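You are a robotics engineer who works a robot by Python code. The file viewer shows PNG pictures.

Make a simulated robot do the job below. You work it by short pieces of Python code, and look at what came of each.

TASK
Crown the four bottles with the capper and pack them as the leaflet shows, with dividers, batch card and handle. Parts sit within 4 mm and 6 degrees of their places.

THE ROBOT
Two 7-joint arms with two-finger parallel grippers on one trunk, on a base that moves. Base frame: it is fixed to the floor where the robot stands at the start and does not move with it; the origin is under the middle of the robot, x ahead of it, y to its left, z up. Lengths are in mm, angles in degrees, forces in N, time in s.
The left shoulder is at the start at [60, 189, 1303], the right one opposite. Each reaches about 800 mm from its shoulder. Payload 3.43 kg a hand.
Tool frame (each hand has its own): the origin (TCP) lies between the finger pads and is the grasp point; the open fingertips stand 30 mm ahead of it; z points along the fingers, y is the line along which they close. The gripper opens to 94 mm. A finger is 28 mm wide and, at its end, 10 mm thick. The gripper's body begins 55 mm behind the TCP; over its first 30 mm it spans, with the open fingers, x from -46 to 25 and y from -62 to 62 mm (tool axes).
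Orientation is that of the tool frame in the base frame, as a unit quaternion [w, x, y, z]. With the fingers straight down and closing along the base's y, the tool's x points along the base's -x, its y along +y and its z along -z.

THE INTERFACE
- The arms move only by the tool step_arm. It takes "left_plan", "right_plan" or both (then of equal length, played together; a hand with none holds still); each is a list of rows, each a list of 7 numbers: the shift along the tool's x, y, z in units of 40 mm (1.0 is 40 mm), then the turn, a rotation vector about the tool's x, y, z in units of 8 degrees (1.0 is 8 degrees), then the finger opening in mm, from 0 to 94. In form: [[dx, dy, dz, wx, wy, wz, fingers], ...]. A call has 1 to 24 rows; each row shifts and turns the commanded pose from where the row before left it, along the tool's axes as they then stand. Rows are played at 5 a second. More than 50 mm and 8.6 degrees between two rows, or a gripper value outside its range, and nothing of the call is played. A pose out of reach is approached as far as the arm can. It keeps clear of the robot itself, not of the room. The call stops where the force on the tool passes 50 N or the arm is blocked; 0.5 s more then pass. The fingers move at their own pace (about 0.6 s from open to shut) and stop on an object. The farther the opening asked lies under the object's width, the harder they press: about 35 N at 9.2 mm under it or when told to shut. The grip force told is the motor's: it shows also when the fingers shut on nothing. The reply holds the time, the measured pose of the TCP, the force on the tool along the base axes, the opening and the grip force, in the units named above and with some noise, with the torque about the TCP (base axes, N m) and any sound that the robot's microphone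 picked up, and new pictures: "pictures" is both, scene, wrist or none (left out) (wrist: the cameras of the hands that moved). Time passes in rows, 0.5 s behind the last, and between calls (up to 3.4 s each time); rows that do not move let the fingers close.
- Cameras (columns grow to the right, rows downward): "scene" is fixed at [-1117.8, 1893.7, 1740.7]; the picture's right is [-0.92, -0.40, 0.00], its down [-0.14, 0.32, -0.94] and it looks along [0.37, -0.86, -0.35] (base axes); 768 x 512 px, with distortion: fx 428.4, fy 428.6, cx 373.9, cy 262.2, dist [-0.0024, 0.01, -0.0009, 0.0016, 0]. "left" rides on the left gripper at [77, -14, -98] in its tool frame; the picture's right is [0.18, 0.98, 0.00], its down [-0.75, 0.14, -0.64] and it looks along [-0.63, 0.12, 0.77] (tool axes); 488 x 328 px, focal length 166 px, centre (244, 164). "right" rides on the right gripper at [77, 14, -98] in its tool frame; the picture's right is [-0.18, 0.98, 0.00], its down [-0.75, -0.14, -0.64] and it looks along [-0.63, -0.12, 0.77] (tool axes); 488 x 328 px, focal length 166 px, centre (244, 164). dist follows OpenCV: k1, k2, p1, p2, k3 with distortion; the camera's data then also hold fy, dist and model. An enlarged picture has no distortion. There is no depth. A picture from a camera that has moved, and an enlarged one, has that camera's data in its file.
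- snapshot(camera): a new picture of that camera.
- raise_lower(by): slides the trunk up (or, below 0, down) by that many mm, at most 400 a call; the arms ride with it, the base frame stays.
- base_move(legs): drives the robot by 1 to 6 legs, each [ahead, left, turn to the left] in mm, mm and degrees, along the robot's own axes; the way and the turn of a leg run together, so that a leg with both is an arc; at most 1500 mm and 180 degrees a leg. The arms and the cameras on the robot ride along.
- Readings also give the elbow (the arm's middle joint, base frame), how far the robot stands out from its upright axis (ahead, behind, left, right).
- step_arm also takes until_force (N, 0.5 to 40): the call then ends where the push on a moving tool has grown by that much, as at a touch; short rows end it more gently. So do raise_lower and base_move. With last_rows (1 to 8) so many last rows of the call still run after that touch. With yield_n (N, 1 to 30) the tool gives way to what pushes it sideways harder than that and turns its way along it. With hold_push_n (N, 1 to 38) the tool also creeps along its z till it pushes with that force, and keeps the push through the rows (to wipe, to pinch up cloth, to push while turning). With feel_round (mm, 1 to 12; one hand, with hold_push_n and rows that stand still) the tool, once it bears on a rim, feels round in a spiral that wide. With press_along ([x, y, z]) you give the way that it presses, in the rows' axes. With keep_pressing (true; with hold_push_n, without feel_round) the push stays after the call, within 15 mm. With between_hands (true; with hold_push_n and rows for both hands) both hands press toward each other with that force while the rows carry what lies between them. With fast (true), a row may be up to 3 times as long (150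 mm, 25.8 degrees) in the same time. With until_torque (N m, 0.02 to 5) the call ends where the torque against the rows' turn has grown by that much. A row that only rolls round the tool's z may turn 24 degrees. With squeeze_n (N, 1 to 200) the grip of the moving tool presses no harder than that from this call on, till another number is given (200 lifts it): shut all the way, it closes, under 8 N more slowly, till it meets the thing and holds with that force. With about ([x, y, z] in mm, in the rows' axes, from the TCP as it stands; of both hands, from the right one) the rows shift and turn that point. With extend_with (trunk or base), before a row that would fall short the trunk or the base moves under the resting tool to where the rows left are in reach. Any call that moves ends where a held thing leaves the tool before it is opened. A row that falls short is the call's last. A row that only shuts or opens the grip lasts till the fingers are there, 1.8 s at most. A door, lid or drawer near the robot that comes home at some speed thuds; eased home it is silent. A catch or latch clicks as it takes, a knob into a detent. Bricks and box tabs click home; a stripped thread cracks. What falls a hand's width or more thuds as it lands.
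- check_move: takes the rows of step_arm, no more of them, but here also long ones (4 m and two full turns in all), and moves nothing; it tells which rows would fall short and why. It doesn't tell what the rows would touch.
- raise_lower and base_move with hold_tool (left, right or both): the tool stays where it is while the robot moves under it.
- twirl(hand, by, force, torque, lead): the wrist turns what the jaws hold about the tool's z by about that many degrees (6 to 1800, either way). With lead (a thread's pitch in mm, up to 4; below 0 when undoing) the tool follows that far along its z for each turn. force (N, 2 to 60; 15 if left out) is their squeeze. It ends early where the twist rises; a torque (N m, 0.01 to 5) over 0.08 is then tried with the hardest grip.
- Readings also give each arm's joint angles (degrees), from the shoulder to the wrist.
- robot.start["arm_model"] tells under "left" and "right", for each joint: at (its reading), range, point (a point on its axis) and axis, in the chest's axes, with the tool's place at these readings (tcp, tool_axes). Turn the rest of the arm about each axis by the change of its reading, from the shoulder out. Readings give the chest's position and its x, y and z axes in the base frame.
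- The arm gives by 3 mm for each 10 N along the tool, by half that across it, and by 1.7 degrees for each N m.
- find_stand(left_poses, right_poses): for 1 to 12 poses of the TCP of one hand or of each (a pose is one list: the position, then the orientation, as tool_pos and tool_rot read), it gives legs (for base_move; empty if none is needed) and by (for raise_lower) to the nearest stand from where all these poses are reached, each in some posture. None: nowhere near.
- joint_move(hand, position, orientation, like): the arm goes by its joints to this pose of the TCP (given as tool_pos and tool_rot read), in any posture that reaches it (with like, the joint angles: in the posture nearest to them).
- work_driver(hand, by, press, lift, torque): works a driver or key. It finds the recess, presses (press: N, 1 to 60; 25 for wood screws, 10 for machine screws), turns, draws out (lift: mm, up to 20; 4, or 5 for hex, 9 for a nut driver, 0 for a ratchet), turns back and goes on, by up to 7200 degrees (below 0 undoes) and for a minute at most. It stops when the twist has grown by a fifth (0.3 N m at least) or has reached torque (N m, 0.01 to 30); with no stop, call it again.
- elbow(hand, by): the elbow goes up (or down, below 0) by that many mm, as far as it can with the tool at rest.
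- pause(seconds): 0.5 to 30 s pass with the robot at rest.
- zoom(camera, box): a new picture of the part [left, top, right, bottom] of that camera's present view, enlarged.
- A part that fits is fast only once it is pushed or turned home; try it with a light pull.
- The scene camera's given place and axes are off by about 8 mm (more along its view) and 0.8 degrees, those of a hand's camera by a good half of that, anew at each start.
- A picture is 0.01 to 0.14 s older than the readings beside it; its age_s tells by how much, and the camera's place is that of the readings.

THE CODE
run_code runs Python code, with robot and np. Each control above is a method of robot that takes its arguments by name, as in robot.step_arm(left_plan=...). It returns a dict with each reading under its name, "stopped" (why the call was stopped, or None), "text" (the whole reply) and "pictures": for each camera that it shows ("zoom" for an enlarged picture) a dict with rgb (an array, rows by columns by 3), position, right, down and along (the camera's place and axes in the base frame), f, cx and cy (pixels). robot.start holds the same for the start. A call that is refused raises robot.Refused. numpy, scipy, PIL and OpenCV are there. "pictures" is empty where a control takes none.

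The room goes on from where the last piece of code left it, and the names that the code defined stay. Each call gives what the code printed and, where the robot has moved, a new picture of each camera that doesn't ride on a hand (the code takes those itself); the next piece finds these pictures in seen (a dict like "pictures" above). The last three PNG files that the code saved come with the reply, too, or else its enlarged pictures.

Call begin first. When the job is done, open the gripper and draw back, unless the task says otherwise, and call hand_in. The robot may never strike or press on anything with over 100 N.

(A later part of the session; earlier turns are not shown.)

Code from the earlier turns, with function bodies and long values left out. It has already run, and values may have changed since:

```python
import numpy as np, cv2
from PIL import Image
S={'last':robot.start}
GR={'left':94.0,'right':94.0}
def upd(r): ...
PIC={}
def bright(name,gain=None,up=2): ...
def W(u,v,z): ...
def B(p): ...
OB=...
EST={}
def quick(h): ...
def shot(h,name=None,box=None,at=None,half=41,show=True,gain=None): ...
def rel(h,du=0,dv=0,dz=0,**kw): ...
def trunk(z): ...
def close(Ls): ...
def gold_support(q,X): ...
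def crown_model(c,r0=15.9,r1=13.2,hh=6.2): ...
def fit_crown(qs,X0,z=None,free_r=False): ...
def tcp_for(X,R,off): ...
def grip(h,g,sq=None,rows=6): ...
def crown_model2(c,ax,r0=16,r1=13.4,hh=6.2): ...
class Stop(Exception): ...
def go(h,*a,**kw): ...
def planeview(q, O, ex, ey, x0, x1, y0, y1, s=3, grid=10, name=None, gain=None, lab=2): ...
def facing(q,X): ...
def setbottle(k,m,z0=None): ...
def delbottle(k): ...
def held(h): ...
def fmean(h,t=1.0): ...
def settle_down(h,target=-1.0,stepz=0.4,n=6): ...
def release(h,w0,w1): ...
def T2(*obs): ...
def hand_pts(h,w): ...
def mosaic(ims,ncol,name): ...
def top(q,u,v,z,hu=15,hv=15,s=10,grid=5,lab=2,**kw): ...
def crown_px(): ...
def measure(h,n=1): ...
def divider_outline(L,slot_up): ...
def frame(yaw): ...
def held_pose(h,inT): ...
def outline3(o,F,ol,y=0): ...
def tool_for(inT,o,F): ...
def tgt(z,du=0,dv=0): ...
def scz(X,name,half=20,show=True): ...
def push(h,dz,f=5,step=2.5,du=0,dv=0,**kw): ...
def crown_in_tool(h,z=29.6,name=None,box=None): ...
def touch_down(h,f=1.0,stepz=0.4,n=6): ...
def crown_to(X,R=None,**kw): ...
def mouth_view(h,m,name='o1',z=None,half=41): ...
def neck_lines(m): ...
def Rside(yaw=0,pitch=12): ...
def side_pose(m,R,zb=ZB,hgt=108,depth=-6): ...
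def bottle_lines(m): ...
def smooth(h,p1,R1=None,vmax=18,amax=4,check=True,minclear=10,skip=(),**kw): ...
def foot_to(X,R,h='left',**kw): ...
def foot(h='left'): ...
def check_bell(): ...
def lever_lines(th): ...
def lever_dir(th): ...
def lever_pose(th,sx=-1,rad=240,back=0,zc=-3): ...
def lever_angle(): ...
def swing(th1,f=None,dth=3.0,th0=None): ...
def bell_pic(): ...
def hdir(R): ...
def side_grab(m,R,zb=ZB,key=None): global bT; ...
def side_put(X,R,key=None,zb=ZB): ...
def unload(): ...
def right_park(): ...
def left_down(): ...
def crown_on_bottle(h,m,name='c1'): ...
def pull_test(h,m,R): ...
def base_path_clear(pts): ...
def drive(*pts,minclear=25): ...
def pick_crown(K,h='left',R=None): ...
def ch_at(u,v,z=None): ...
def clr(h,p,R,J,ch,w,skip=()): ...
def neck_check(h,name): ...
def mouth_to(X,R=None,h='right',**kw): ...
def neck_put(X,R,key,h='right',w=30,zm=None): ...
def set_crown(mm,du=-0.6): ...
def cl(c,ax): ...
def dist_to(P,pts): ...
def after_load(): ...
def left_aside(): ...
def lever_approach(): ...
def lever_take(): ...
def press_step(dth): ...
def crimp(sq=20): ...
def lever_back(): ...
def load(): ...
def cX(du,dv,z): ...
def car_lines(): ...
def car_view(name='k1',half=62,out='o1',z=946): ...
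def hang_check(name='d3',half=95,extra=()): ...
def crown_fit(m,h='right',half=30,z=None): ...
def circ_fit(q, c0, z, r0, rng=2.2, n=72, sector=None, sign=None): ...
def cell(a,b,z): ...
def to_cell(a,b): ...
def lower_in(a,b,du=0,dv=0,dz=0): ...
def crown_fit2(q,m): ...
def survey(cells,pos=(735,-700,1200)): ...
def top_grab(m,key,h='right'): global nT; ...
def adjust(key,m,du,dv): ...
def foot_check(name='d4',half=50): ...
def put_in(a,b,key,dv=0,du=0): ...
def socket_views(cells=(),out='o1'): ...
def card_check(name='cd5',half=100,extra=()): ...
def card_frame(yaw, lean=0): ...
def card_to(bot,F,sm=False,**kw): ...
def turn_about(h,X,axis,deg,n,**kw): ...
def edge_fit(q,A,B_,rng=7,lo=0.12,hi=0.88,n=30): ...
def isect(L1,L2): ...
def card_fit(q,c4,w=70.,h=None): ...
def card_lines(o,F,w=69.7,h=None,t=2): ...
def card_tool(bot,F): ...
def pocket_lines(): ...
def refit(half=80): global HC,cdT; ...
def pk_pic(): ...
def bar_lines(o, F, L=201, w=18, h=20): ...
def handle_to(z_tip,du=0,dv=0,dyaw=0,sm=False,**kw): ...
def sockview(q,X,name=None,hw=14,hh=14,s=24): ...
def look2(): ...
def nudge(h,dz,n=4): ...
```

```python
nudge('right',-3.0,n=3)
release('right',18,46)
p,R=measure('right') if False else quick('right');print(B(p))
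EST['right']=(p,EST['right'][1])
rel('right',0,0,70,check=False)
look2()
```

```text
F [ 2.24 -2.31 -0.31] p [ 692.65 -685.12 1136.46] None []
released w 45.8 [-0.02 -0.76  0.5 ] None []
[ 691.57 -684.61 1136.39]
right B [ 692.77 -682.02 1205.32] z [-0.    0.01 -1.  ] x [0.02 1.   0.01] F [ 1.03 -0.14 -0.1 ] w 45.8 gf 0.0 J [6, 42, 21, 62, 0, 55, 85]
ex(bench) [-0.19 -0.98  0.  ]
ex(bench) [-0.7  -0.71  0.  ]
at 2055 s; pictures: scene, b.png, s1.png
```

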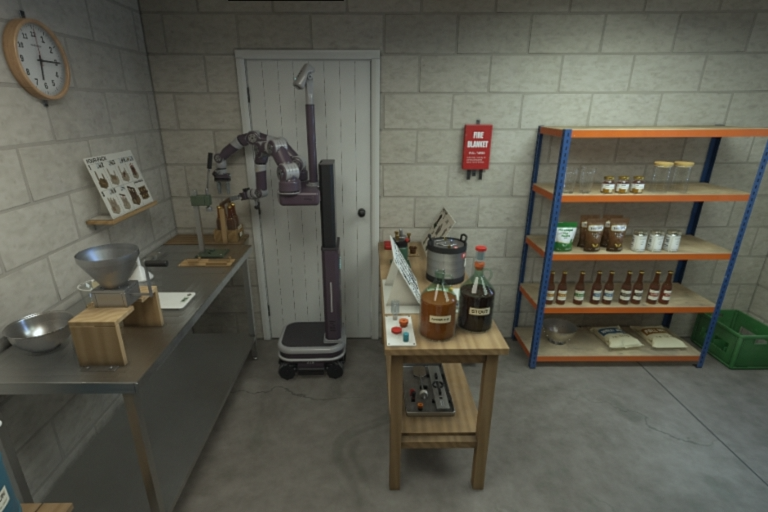

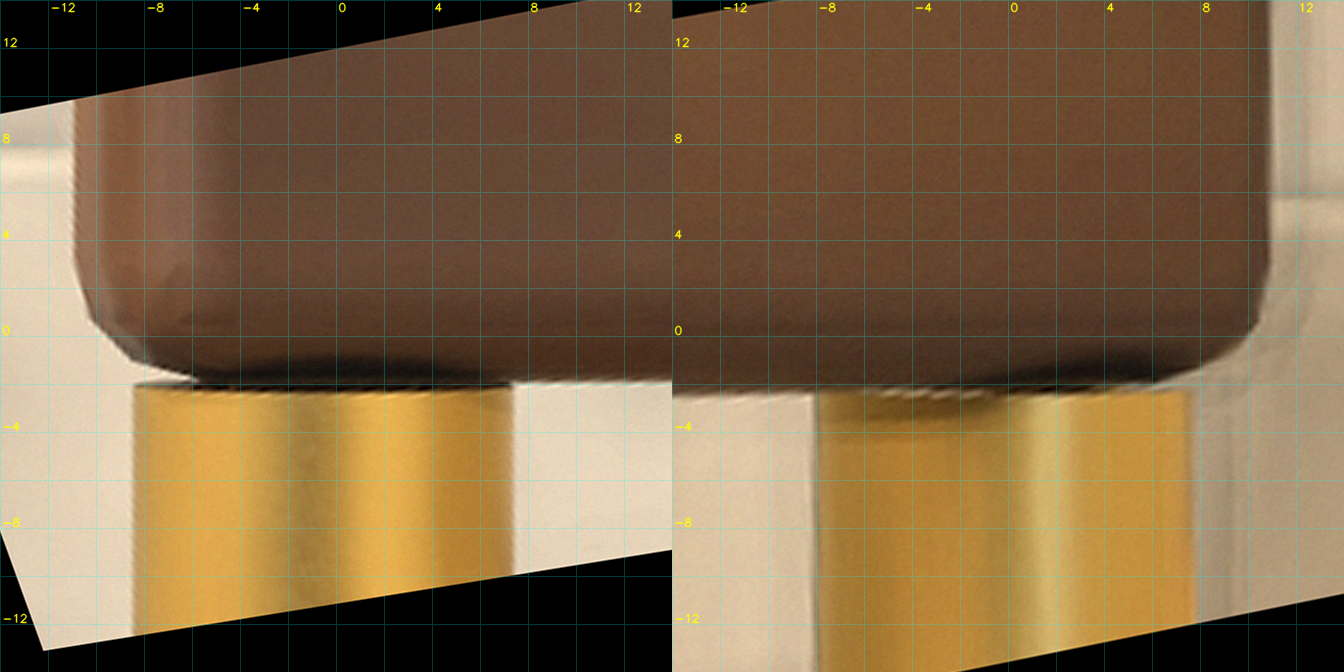

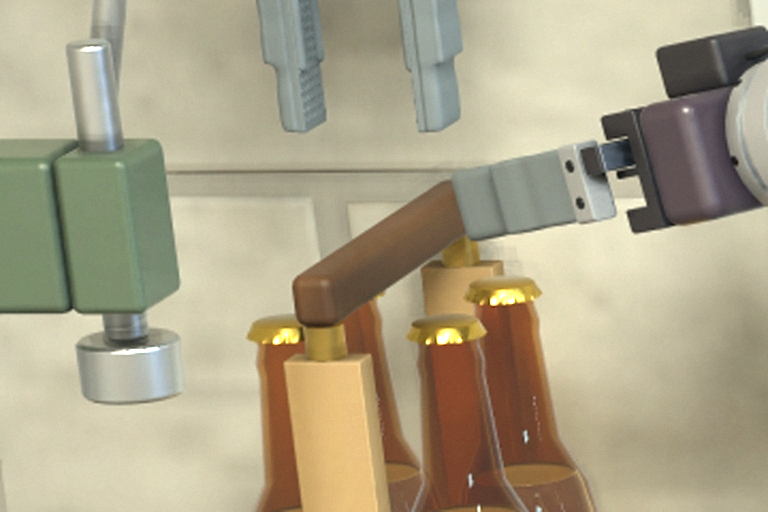

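```python
grip('right',94)
rel('right',-130,0,50,check=False)
print(list(PIC.keys()))
print(OB)
import os;print(sorted([f for f in os.listdir('.') if f.endswith('.png')]))
```

```text
right w 94.0 gf 0.0 F [ 0.18 -0.14  0.13] None
right B [ 563.3  -684.51 1256.02] z [-0.01 -0.   -1.  ] x [ 0.01  1.   -0.  ] F [-0.1  -0.94  0.7 ] w 94.0 gf 0.1 J [8, 10, 31, 93, 0, 46, 83]
['a1', 'a2', 'a3', 'a4', 'a5', 'b1', 'b2', 'b3', 'a6', 's1', 's2', 'r1', 'r2', 's3', 'c1', 'c2', 'c3', 'c4', 'c5', 'c6', 'c7', 'c8', 's4', 'bB1', 'bA1', 'bB2', 'bA2', 'bA3', 'bB3', 'g1', 'g2', 'g3', 'k1', 'k1a', 'k1b', 'k2', 'k2a', 'k2b', 'w1', 'w1a', 'w1b', 'w1c', 'w2', 'w2a', 'w2b', 'w3', 'w3a', 'w3B', 'w3L', 'w3R', 'w3F', 'w4', 'w4a', 'w4B', 'w4L', 'w4R', 'w4F', 'd1', 'd1a', 'd1r', 'd1f', 'd2', 'd3', 'e1', 'e2', 'w5a', 'w5B', 'w5L', 'w5R', 'w5F', 'w5C', 'e4', 'p1', 'p1l', 'm1', 'm1a', 'm2', 'm2a', 'm2b', 'a1c', 'a2c', 'a3c', 'a4c', 'a5c', 'a6c', 'mv', 'v1', 'v1a', 'v1b', 'v2a', 'm3', 'm3a', 'd4', 'v2', 'l1', 'lf', 'lf2', 'lf3', 'sk1', 'sk-1', 'cr1-1', 'h1', 'h2', 'cr11', 'k3', 'cr-1-1', 'cr-11', 'cd1', 'cd1w', 'cd2', 'sl1', 'sl2', 'cd3', 'cd4', 'cd5', 'cd6', 'cd7', 'cd8', 'pk1', 'pk2', 'pk3', 'hd1', 'hd2', 'hd3', 'hd4', 'hd5', 'L1', 'a0']
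{'bench': (520, 1150, -570, 945, 0, 860), 'side': (590, 1150, -800, -570, 0, 860), 'wallR': (-2000, 1200, -1000, -800, 0, 2500), 'wallF': (1150, 1300, -1000, 2000, 0, 2500), 'mill': (622, 800, 545, 850, 850, 1035), 'hopper': (580, 800, 665, 775, 1090, 1240), 'crank': (478, 600, 702, 742, 1045, 1215), 'cups': (915, 1060, 150, 470, 860, 1030), 'funnel': (900, 1012, -32, 85, 860, 900), 'shelf': (1035, 1160, -410, 130, 1130, 1470), 'capcol': (748, 780, -380, -342, 860, 1260), 'caphead': (676, 790, -408, -340, 1130, 1270), 'lever': (683, 732, -412, -386, 1180, 1270), 'capbase': (620, 800, -445, -290, 860, 875), 'rack': (535, 840, -275, -145, 860, 885), 'carrier': (610, 768, -770, -602, 860, 947), 'post1': (679, 706, -604, -587, 860, 1110), 'post2': (675, 702, -783, -766, 860, 1110), 'scale': (590, 815, 240, 425, 850, 882), 'millbox': (620, 760, 650, 790, 1030, 1110), 'hopper2': (635, 745, 610, 830, 1090, 1240), 'hopper3': (605, 775, 635, 805, 1090, 1240), 'lever2': (638, 686, -412, -386, 1370, 1468), 'funnel2': (930, 985, 0, 55, 900, 1010), 'funneltab': (945, 975, 80, 105, 860, 875), 'lever3': (660, 708, -412, -386, 1270, 1380), 'bC': (np.float64(696.392311662799), np.float64(756.392311662799), np.float64(-754.331276443068), np.float64(-694.331276443068), np.float64(868.3), np.float64(1018.3)), 'bCn': (np.float64(711.392311662799), np.float64(741.392311662799), np.float64(-739.331276443068), np.float64(-709.331276443068), np.float64(1018.3), np.float64(1100.3)), 'bB': (np.float64(697.7960014077404), np.float64(757.7960014077404), np.float64(-677.7441387821007), np.float64(-617.7441387821007), np.float64(868.3), np.float64(1018.3)), 'bBn': (np.float64(712.7960014077404), np.float64(742.7960014077404), np.float64(-662.7441387821007), np.float64(-632.7441387821007), np.float64(1018.3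), np.float64(1100.3)), 'bD': (np.float64(626.8039985922595), np.float64(686.8039985922595), np.float64(-753.0558612178992), np.float64(-693.0558612178992), np.float64(868.3), np.float64(1018.3)), 'bDn': (np.float64(641.8039985922595), np.float64(671.8039985922595), np.float64(-738.0558612178992), np.float64(-708.0558612178992), np.float64(1018.3), np.float64(1100.3)), 'bA': (np.float64(628.2076883372009), np.float64(688.2076883372009), np.float64(-676.4687235569319), np.float64(-616.4687235569319), np.float64(868.3), np.float64(1018.3)), 'bAn': (np.float64(643.2076883372009), np.float64(673.2076883372009), np.float64(-661.4687235569319), np.float64(-631.4687235569319), np.float64(1018.3), np.float64(1100.3)), 'cardP': (612, 620, -721, -648, 879, 958)}
['L1.png', 'a0.png', 'a1.png', 'a2.png', 'a3.png', 'a4.png', 'a5.png', 'a6.png', 'b.png', 'b1.png', 'b2.png', 'b3.png', 'bA1.png', 'bA2.png', 'bA3.png', 'bB1.png', 'bB3.png', 'c1.png', 'c2.png', 'c3.png', 'c5.png', 'c6.png', 'c7.png', 'c8.png', 'cd1.png', 'cd1w.png', 'cd2.png', 'cd3.png', 'cd4.png', 'cd5.png', 'cd7.png', 'cd8.png', 'd1.png', 'd1a.png', 'd2.png', 'd3.png', 'd4.png', 'e1.png', 'e2.png', 'e3.png', 'g1.png', 'g2.png', 'g3.png', 'hd1.png', 'hd2.png', 'hd3.png', 'hd4.png', 'hd5.png', 'k1.png', 'k1a.png', 'k1b.png', 'k2.png', 'k2a.png', 'k2b.png', 'k3.png', 'l.png', 'l1.png', 'm1.png', 'm1a.png', 'm2.png', 'm2a.png', 'm2b.png', 'm3.png', 'm3a.png', 'mv.png', 'o1.png', 'o2.png', 'p1.png', 'p1l.png', 'pk1.png', 'pk3.png', 'r.png', 'r1.png', 'r2.png', 's1.png', 's2.png', 's3.png', 's4.png', 'sl1.png', 'sl2.png', 'tmp.png', 'v1.png', 'v1a.png', 'v1b.png', 'v2.png', 'v2a.png', 'w1.png', 'w1a.png', 'w1b.png', 'w2.png', 'w2a.png', 'w2b.png', 'w3.png', 'w3a.png', 'w4a.png', 'w5a.png', 'z1.png', 'z2.png', 'z3.png']
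at 2058 s; pictures: scene
```

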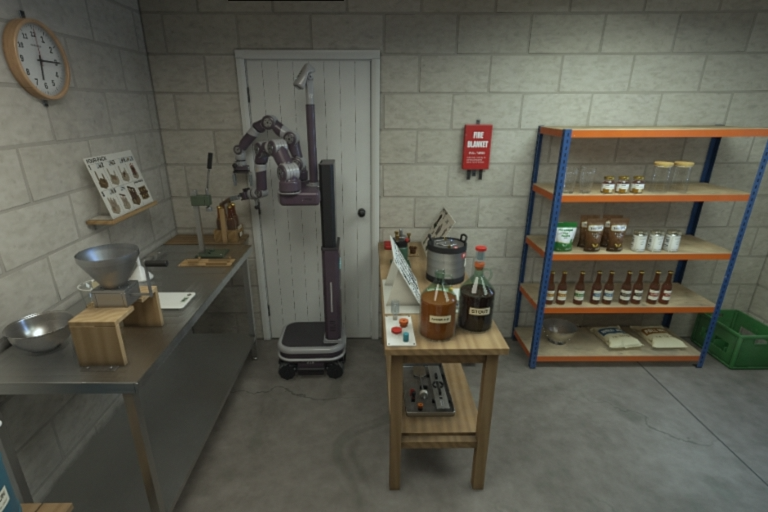

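```python
drive((60,-430))
print(B(quick('left')[0]),B(quick('right')[0]))
q=shot('left','f1',at=cX(0,0,1000),half=110,show=False)
im=planeview('f1',cX(-75,0,1000),W(0,-1,0),np.array([0,0,1.]),-150,150,-160,170,s=2.5,grid=0,name='f1r')
q=robot.zoom(camera='scene',box=[70,140,170,230])['pictures']['zoom'];PIC['lfs']=q;bright('lfs',up=1)
scz(cX(0,0,980),'f2',half=50)
```

```text
base path (np.float64(60.3), 'right', 'wallR', np.int64(82))
base [  56.19 -428.81    0.  ] 25.0 None
[ 498.1  -584.6  1171.58] [ 490.24 -667.93 1256.25]
at 2059 s; pictures: scene, f1r.png, lfs.png, f2.png
```

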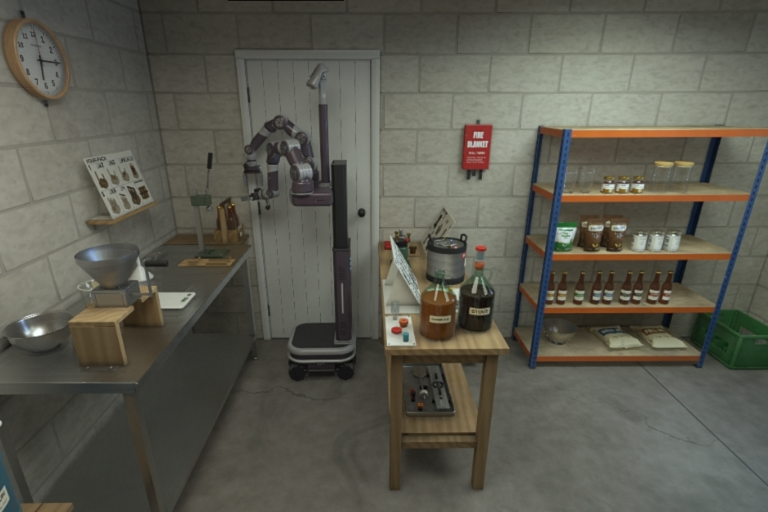

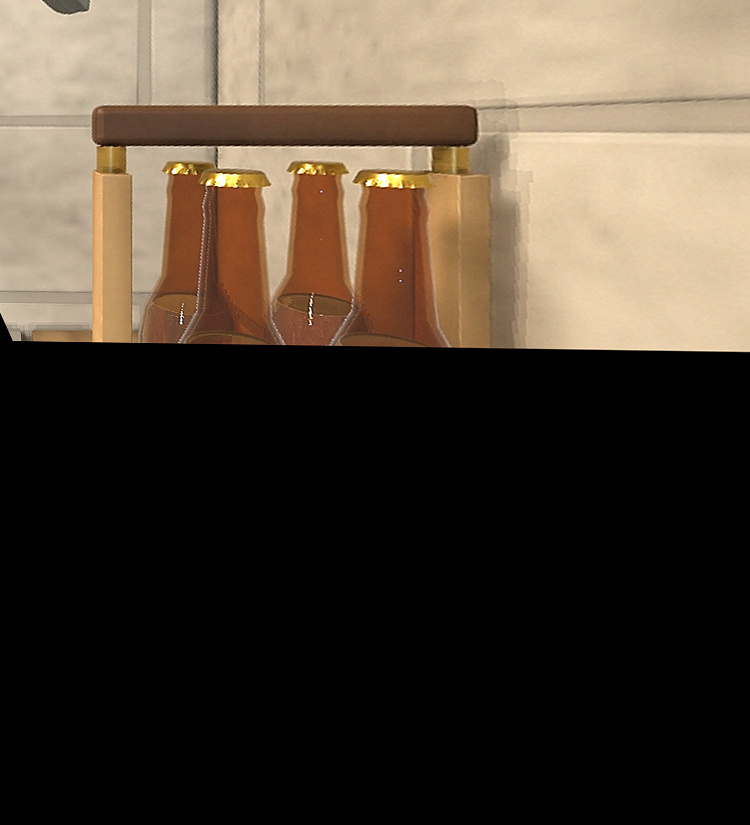

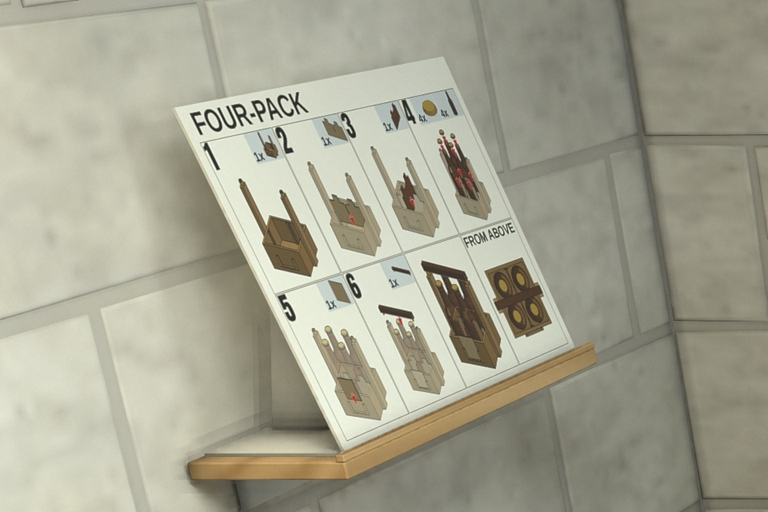

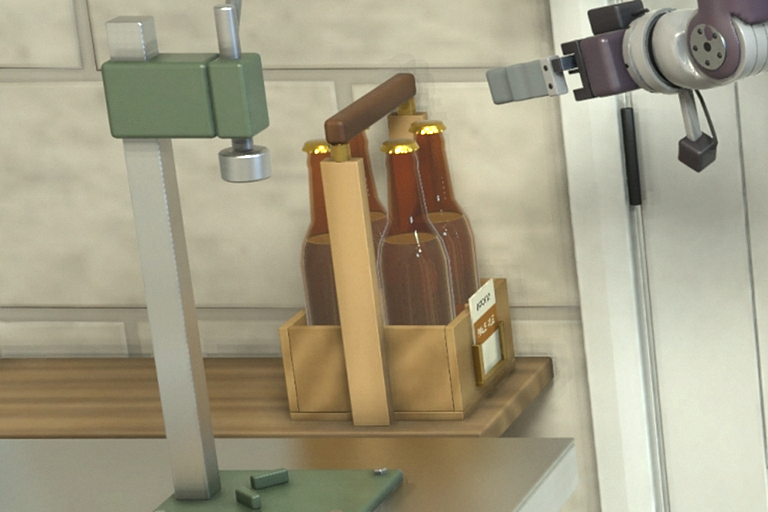

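```python
q=shot('right','f3',at=cX(-10,0,1000),half=70)
a=robot.start['pictures']['scene']['rgb'];b=robot.snapshot(camera='scene')['pictures']['scene']['rgb']
im=np.vstack([cv2.resize(x[120:400,0:520],None,fx=2,fy=2,interpolation=cv2.INTER_CUBIC) for x in (a,b)])
Image.fromarray(np.clip(im*1.4,0,255).astype(np.uint8)).save('cmp.png')
scz(W(700,-300,950),'f4',half=70)
print(S['last']['text'])
```

```text
time: 2059.4
left_tool_pos: [696.7, -324.0, 1171.4]
left_tool_rot: [0.617, 0.05, 0.785, -0.04]
left_force: [0.4, 0.0, 0.7]
left_torque: [0.0, 0.01, -0.01]
left_gripper_width: 94.0
left_grasp_force: 0.0
left_joint angles: [-48.6, 36.3, 48.4, 88.5, 17.0, -69.7, -2.0]
left_elbow: [439.2, -269.7, 1484.8]
right_tool_pos: [724.2, -402.4, 1256.5]
right_tool_rot: [-0.001, 0.547, 0.837, -0.002]
right_force: [-0.3, 0.6, -0.2]
right_torque: [0.0, -0.01, 0.0]
right_gripper_width: 94.0
right_grasp_force: 0.1
right_joint angles: [8.0, 10.4, 31.3, 93.0, -0.2, 45.5, 83.4]
right_elbow: [521.2, -462.0, 1624.8]
trunk travel left (down, up): [-948.0, 42.0]
robot x, y, heading: [229.6, -366.5, 25.0]
stands out: [499.0, 245.0, 280.0, 289.0]
chest position: [228.6, -366.0, 1376.7]
chest axes: [[0.906, 0.4232, 0.0004], [-0.4232, 0.906, 0.0007], [-0.0001, -0.0008, 1.0]]
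stops so far: 5, the hardest at 71 N
at 2059 s; pictures: f3.png, cmp.png, f4.png
```

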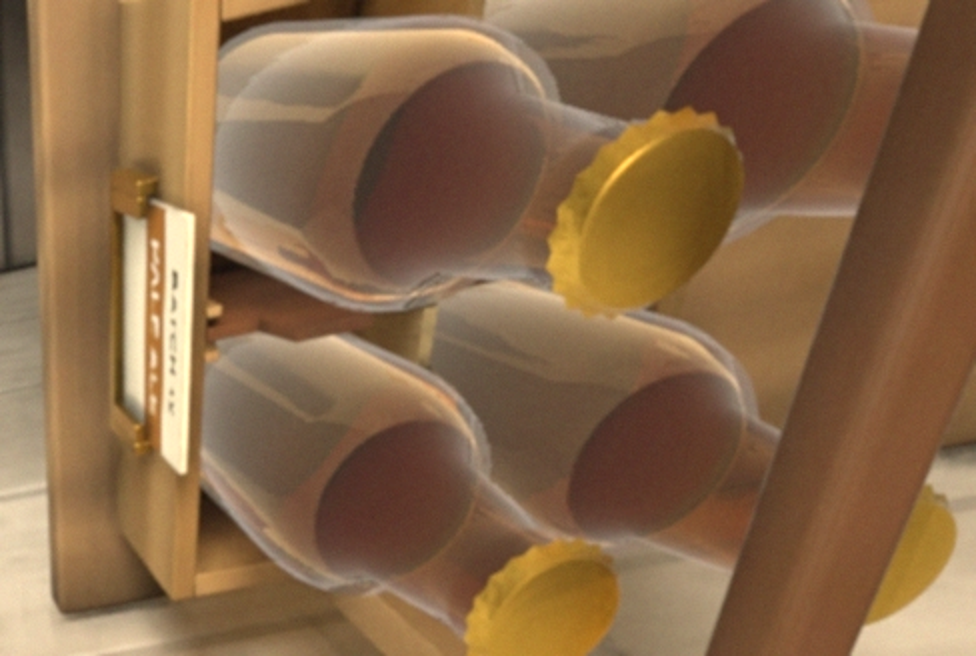

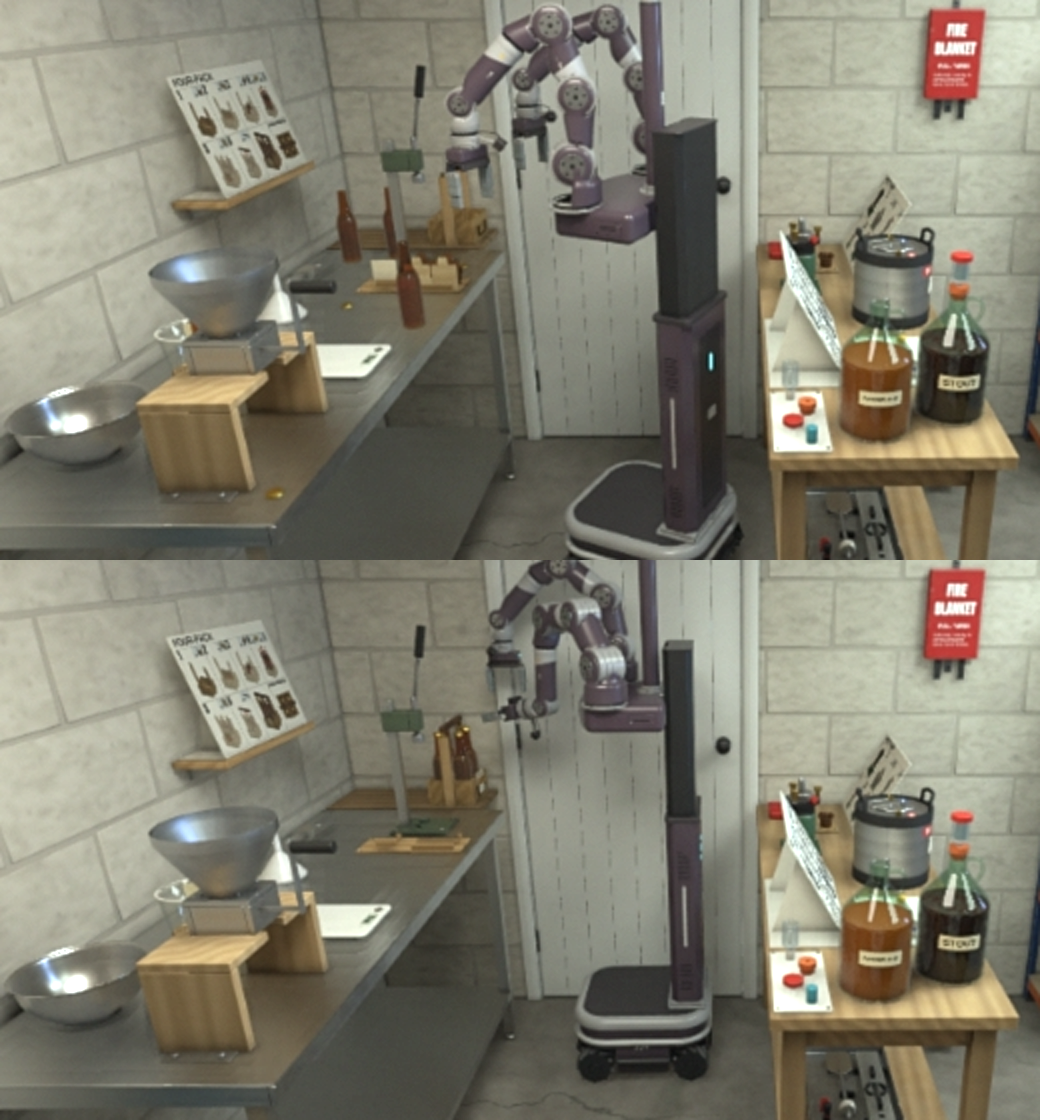

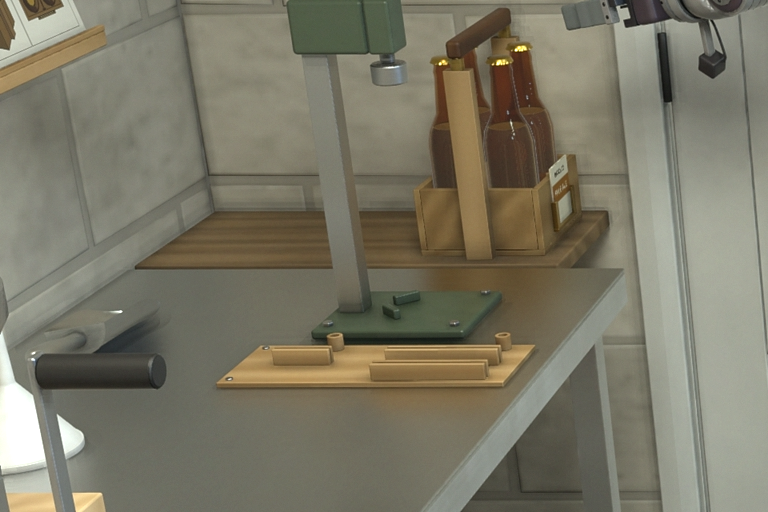

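Request:
hand_in()

```text
Handed in.
```

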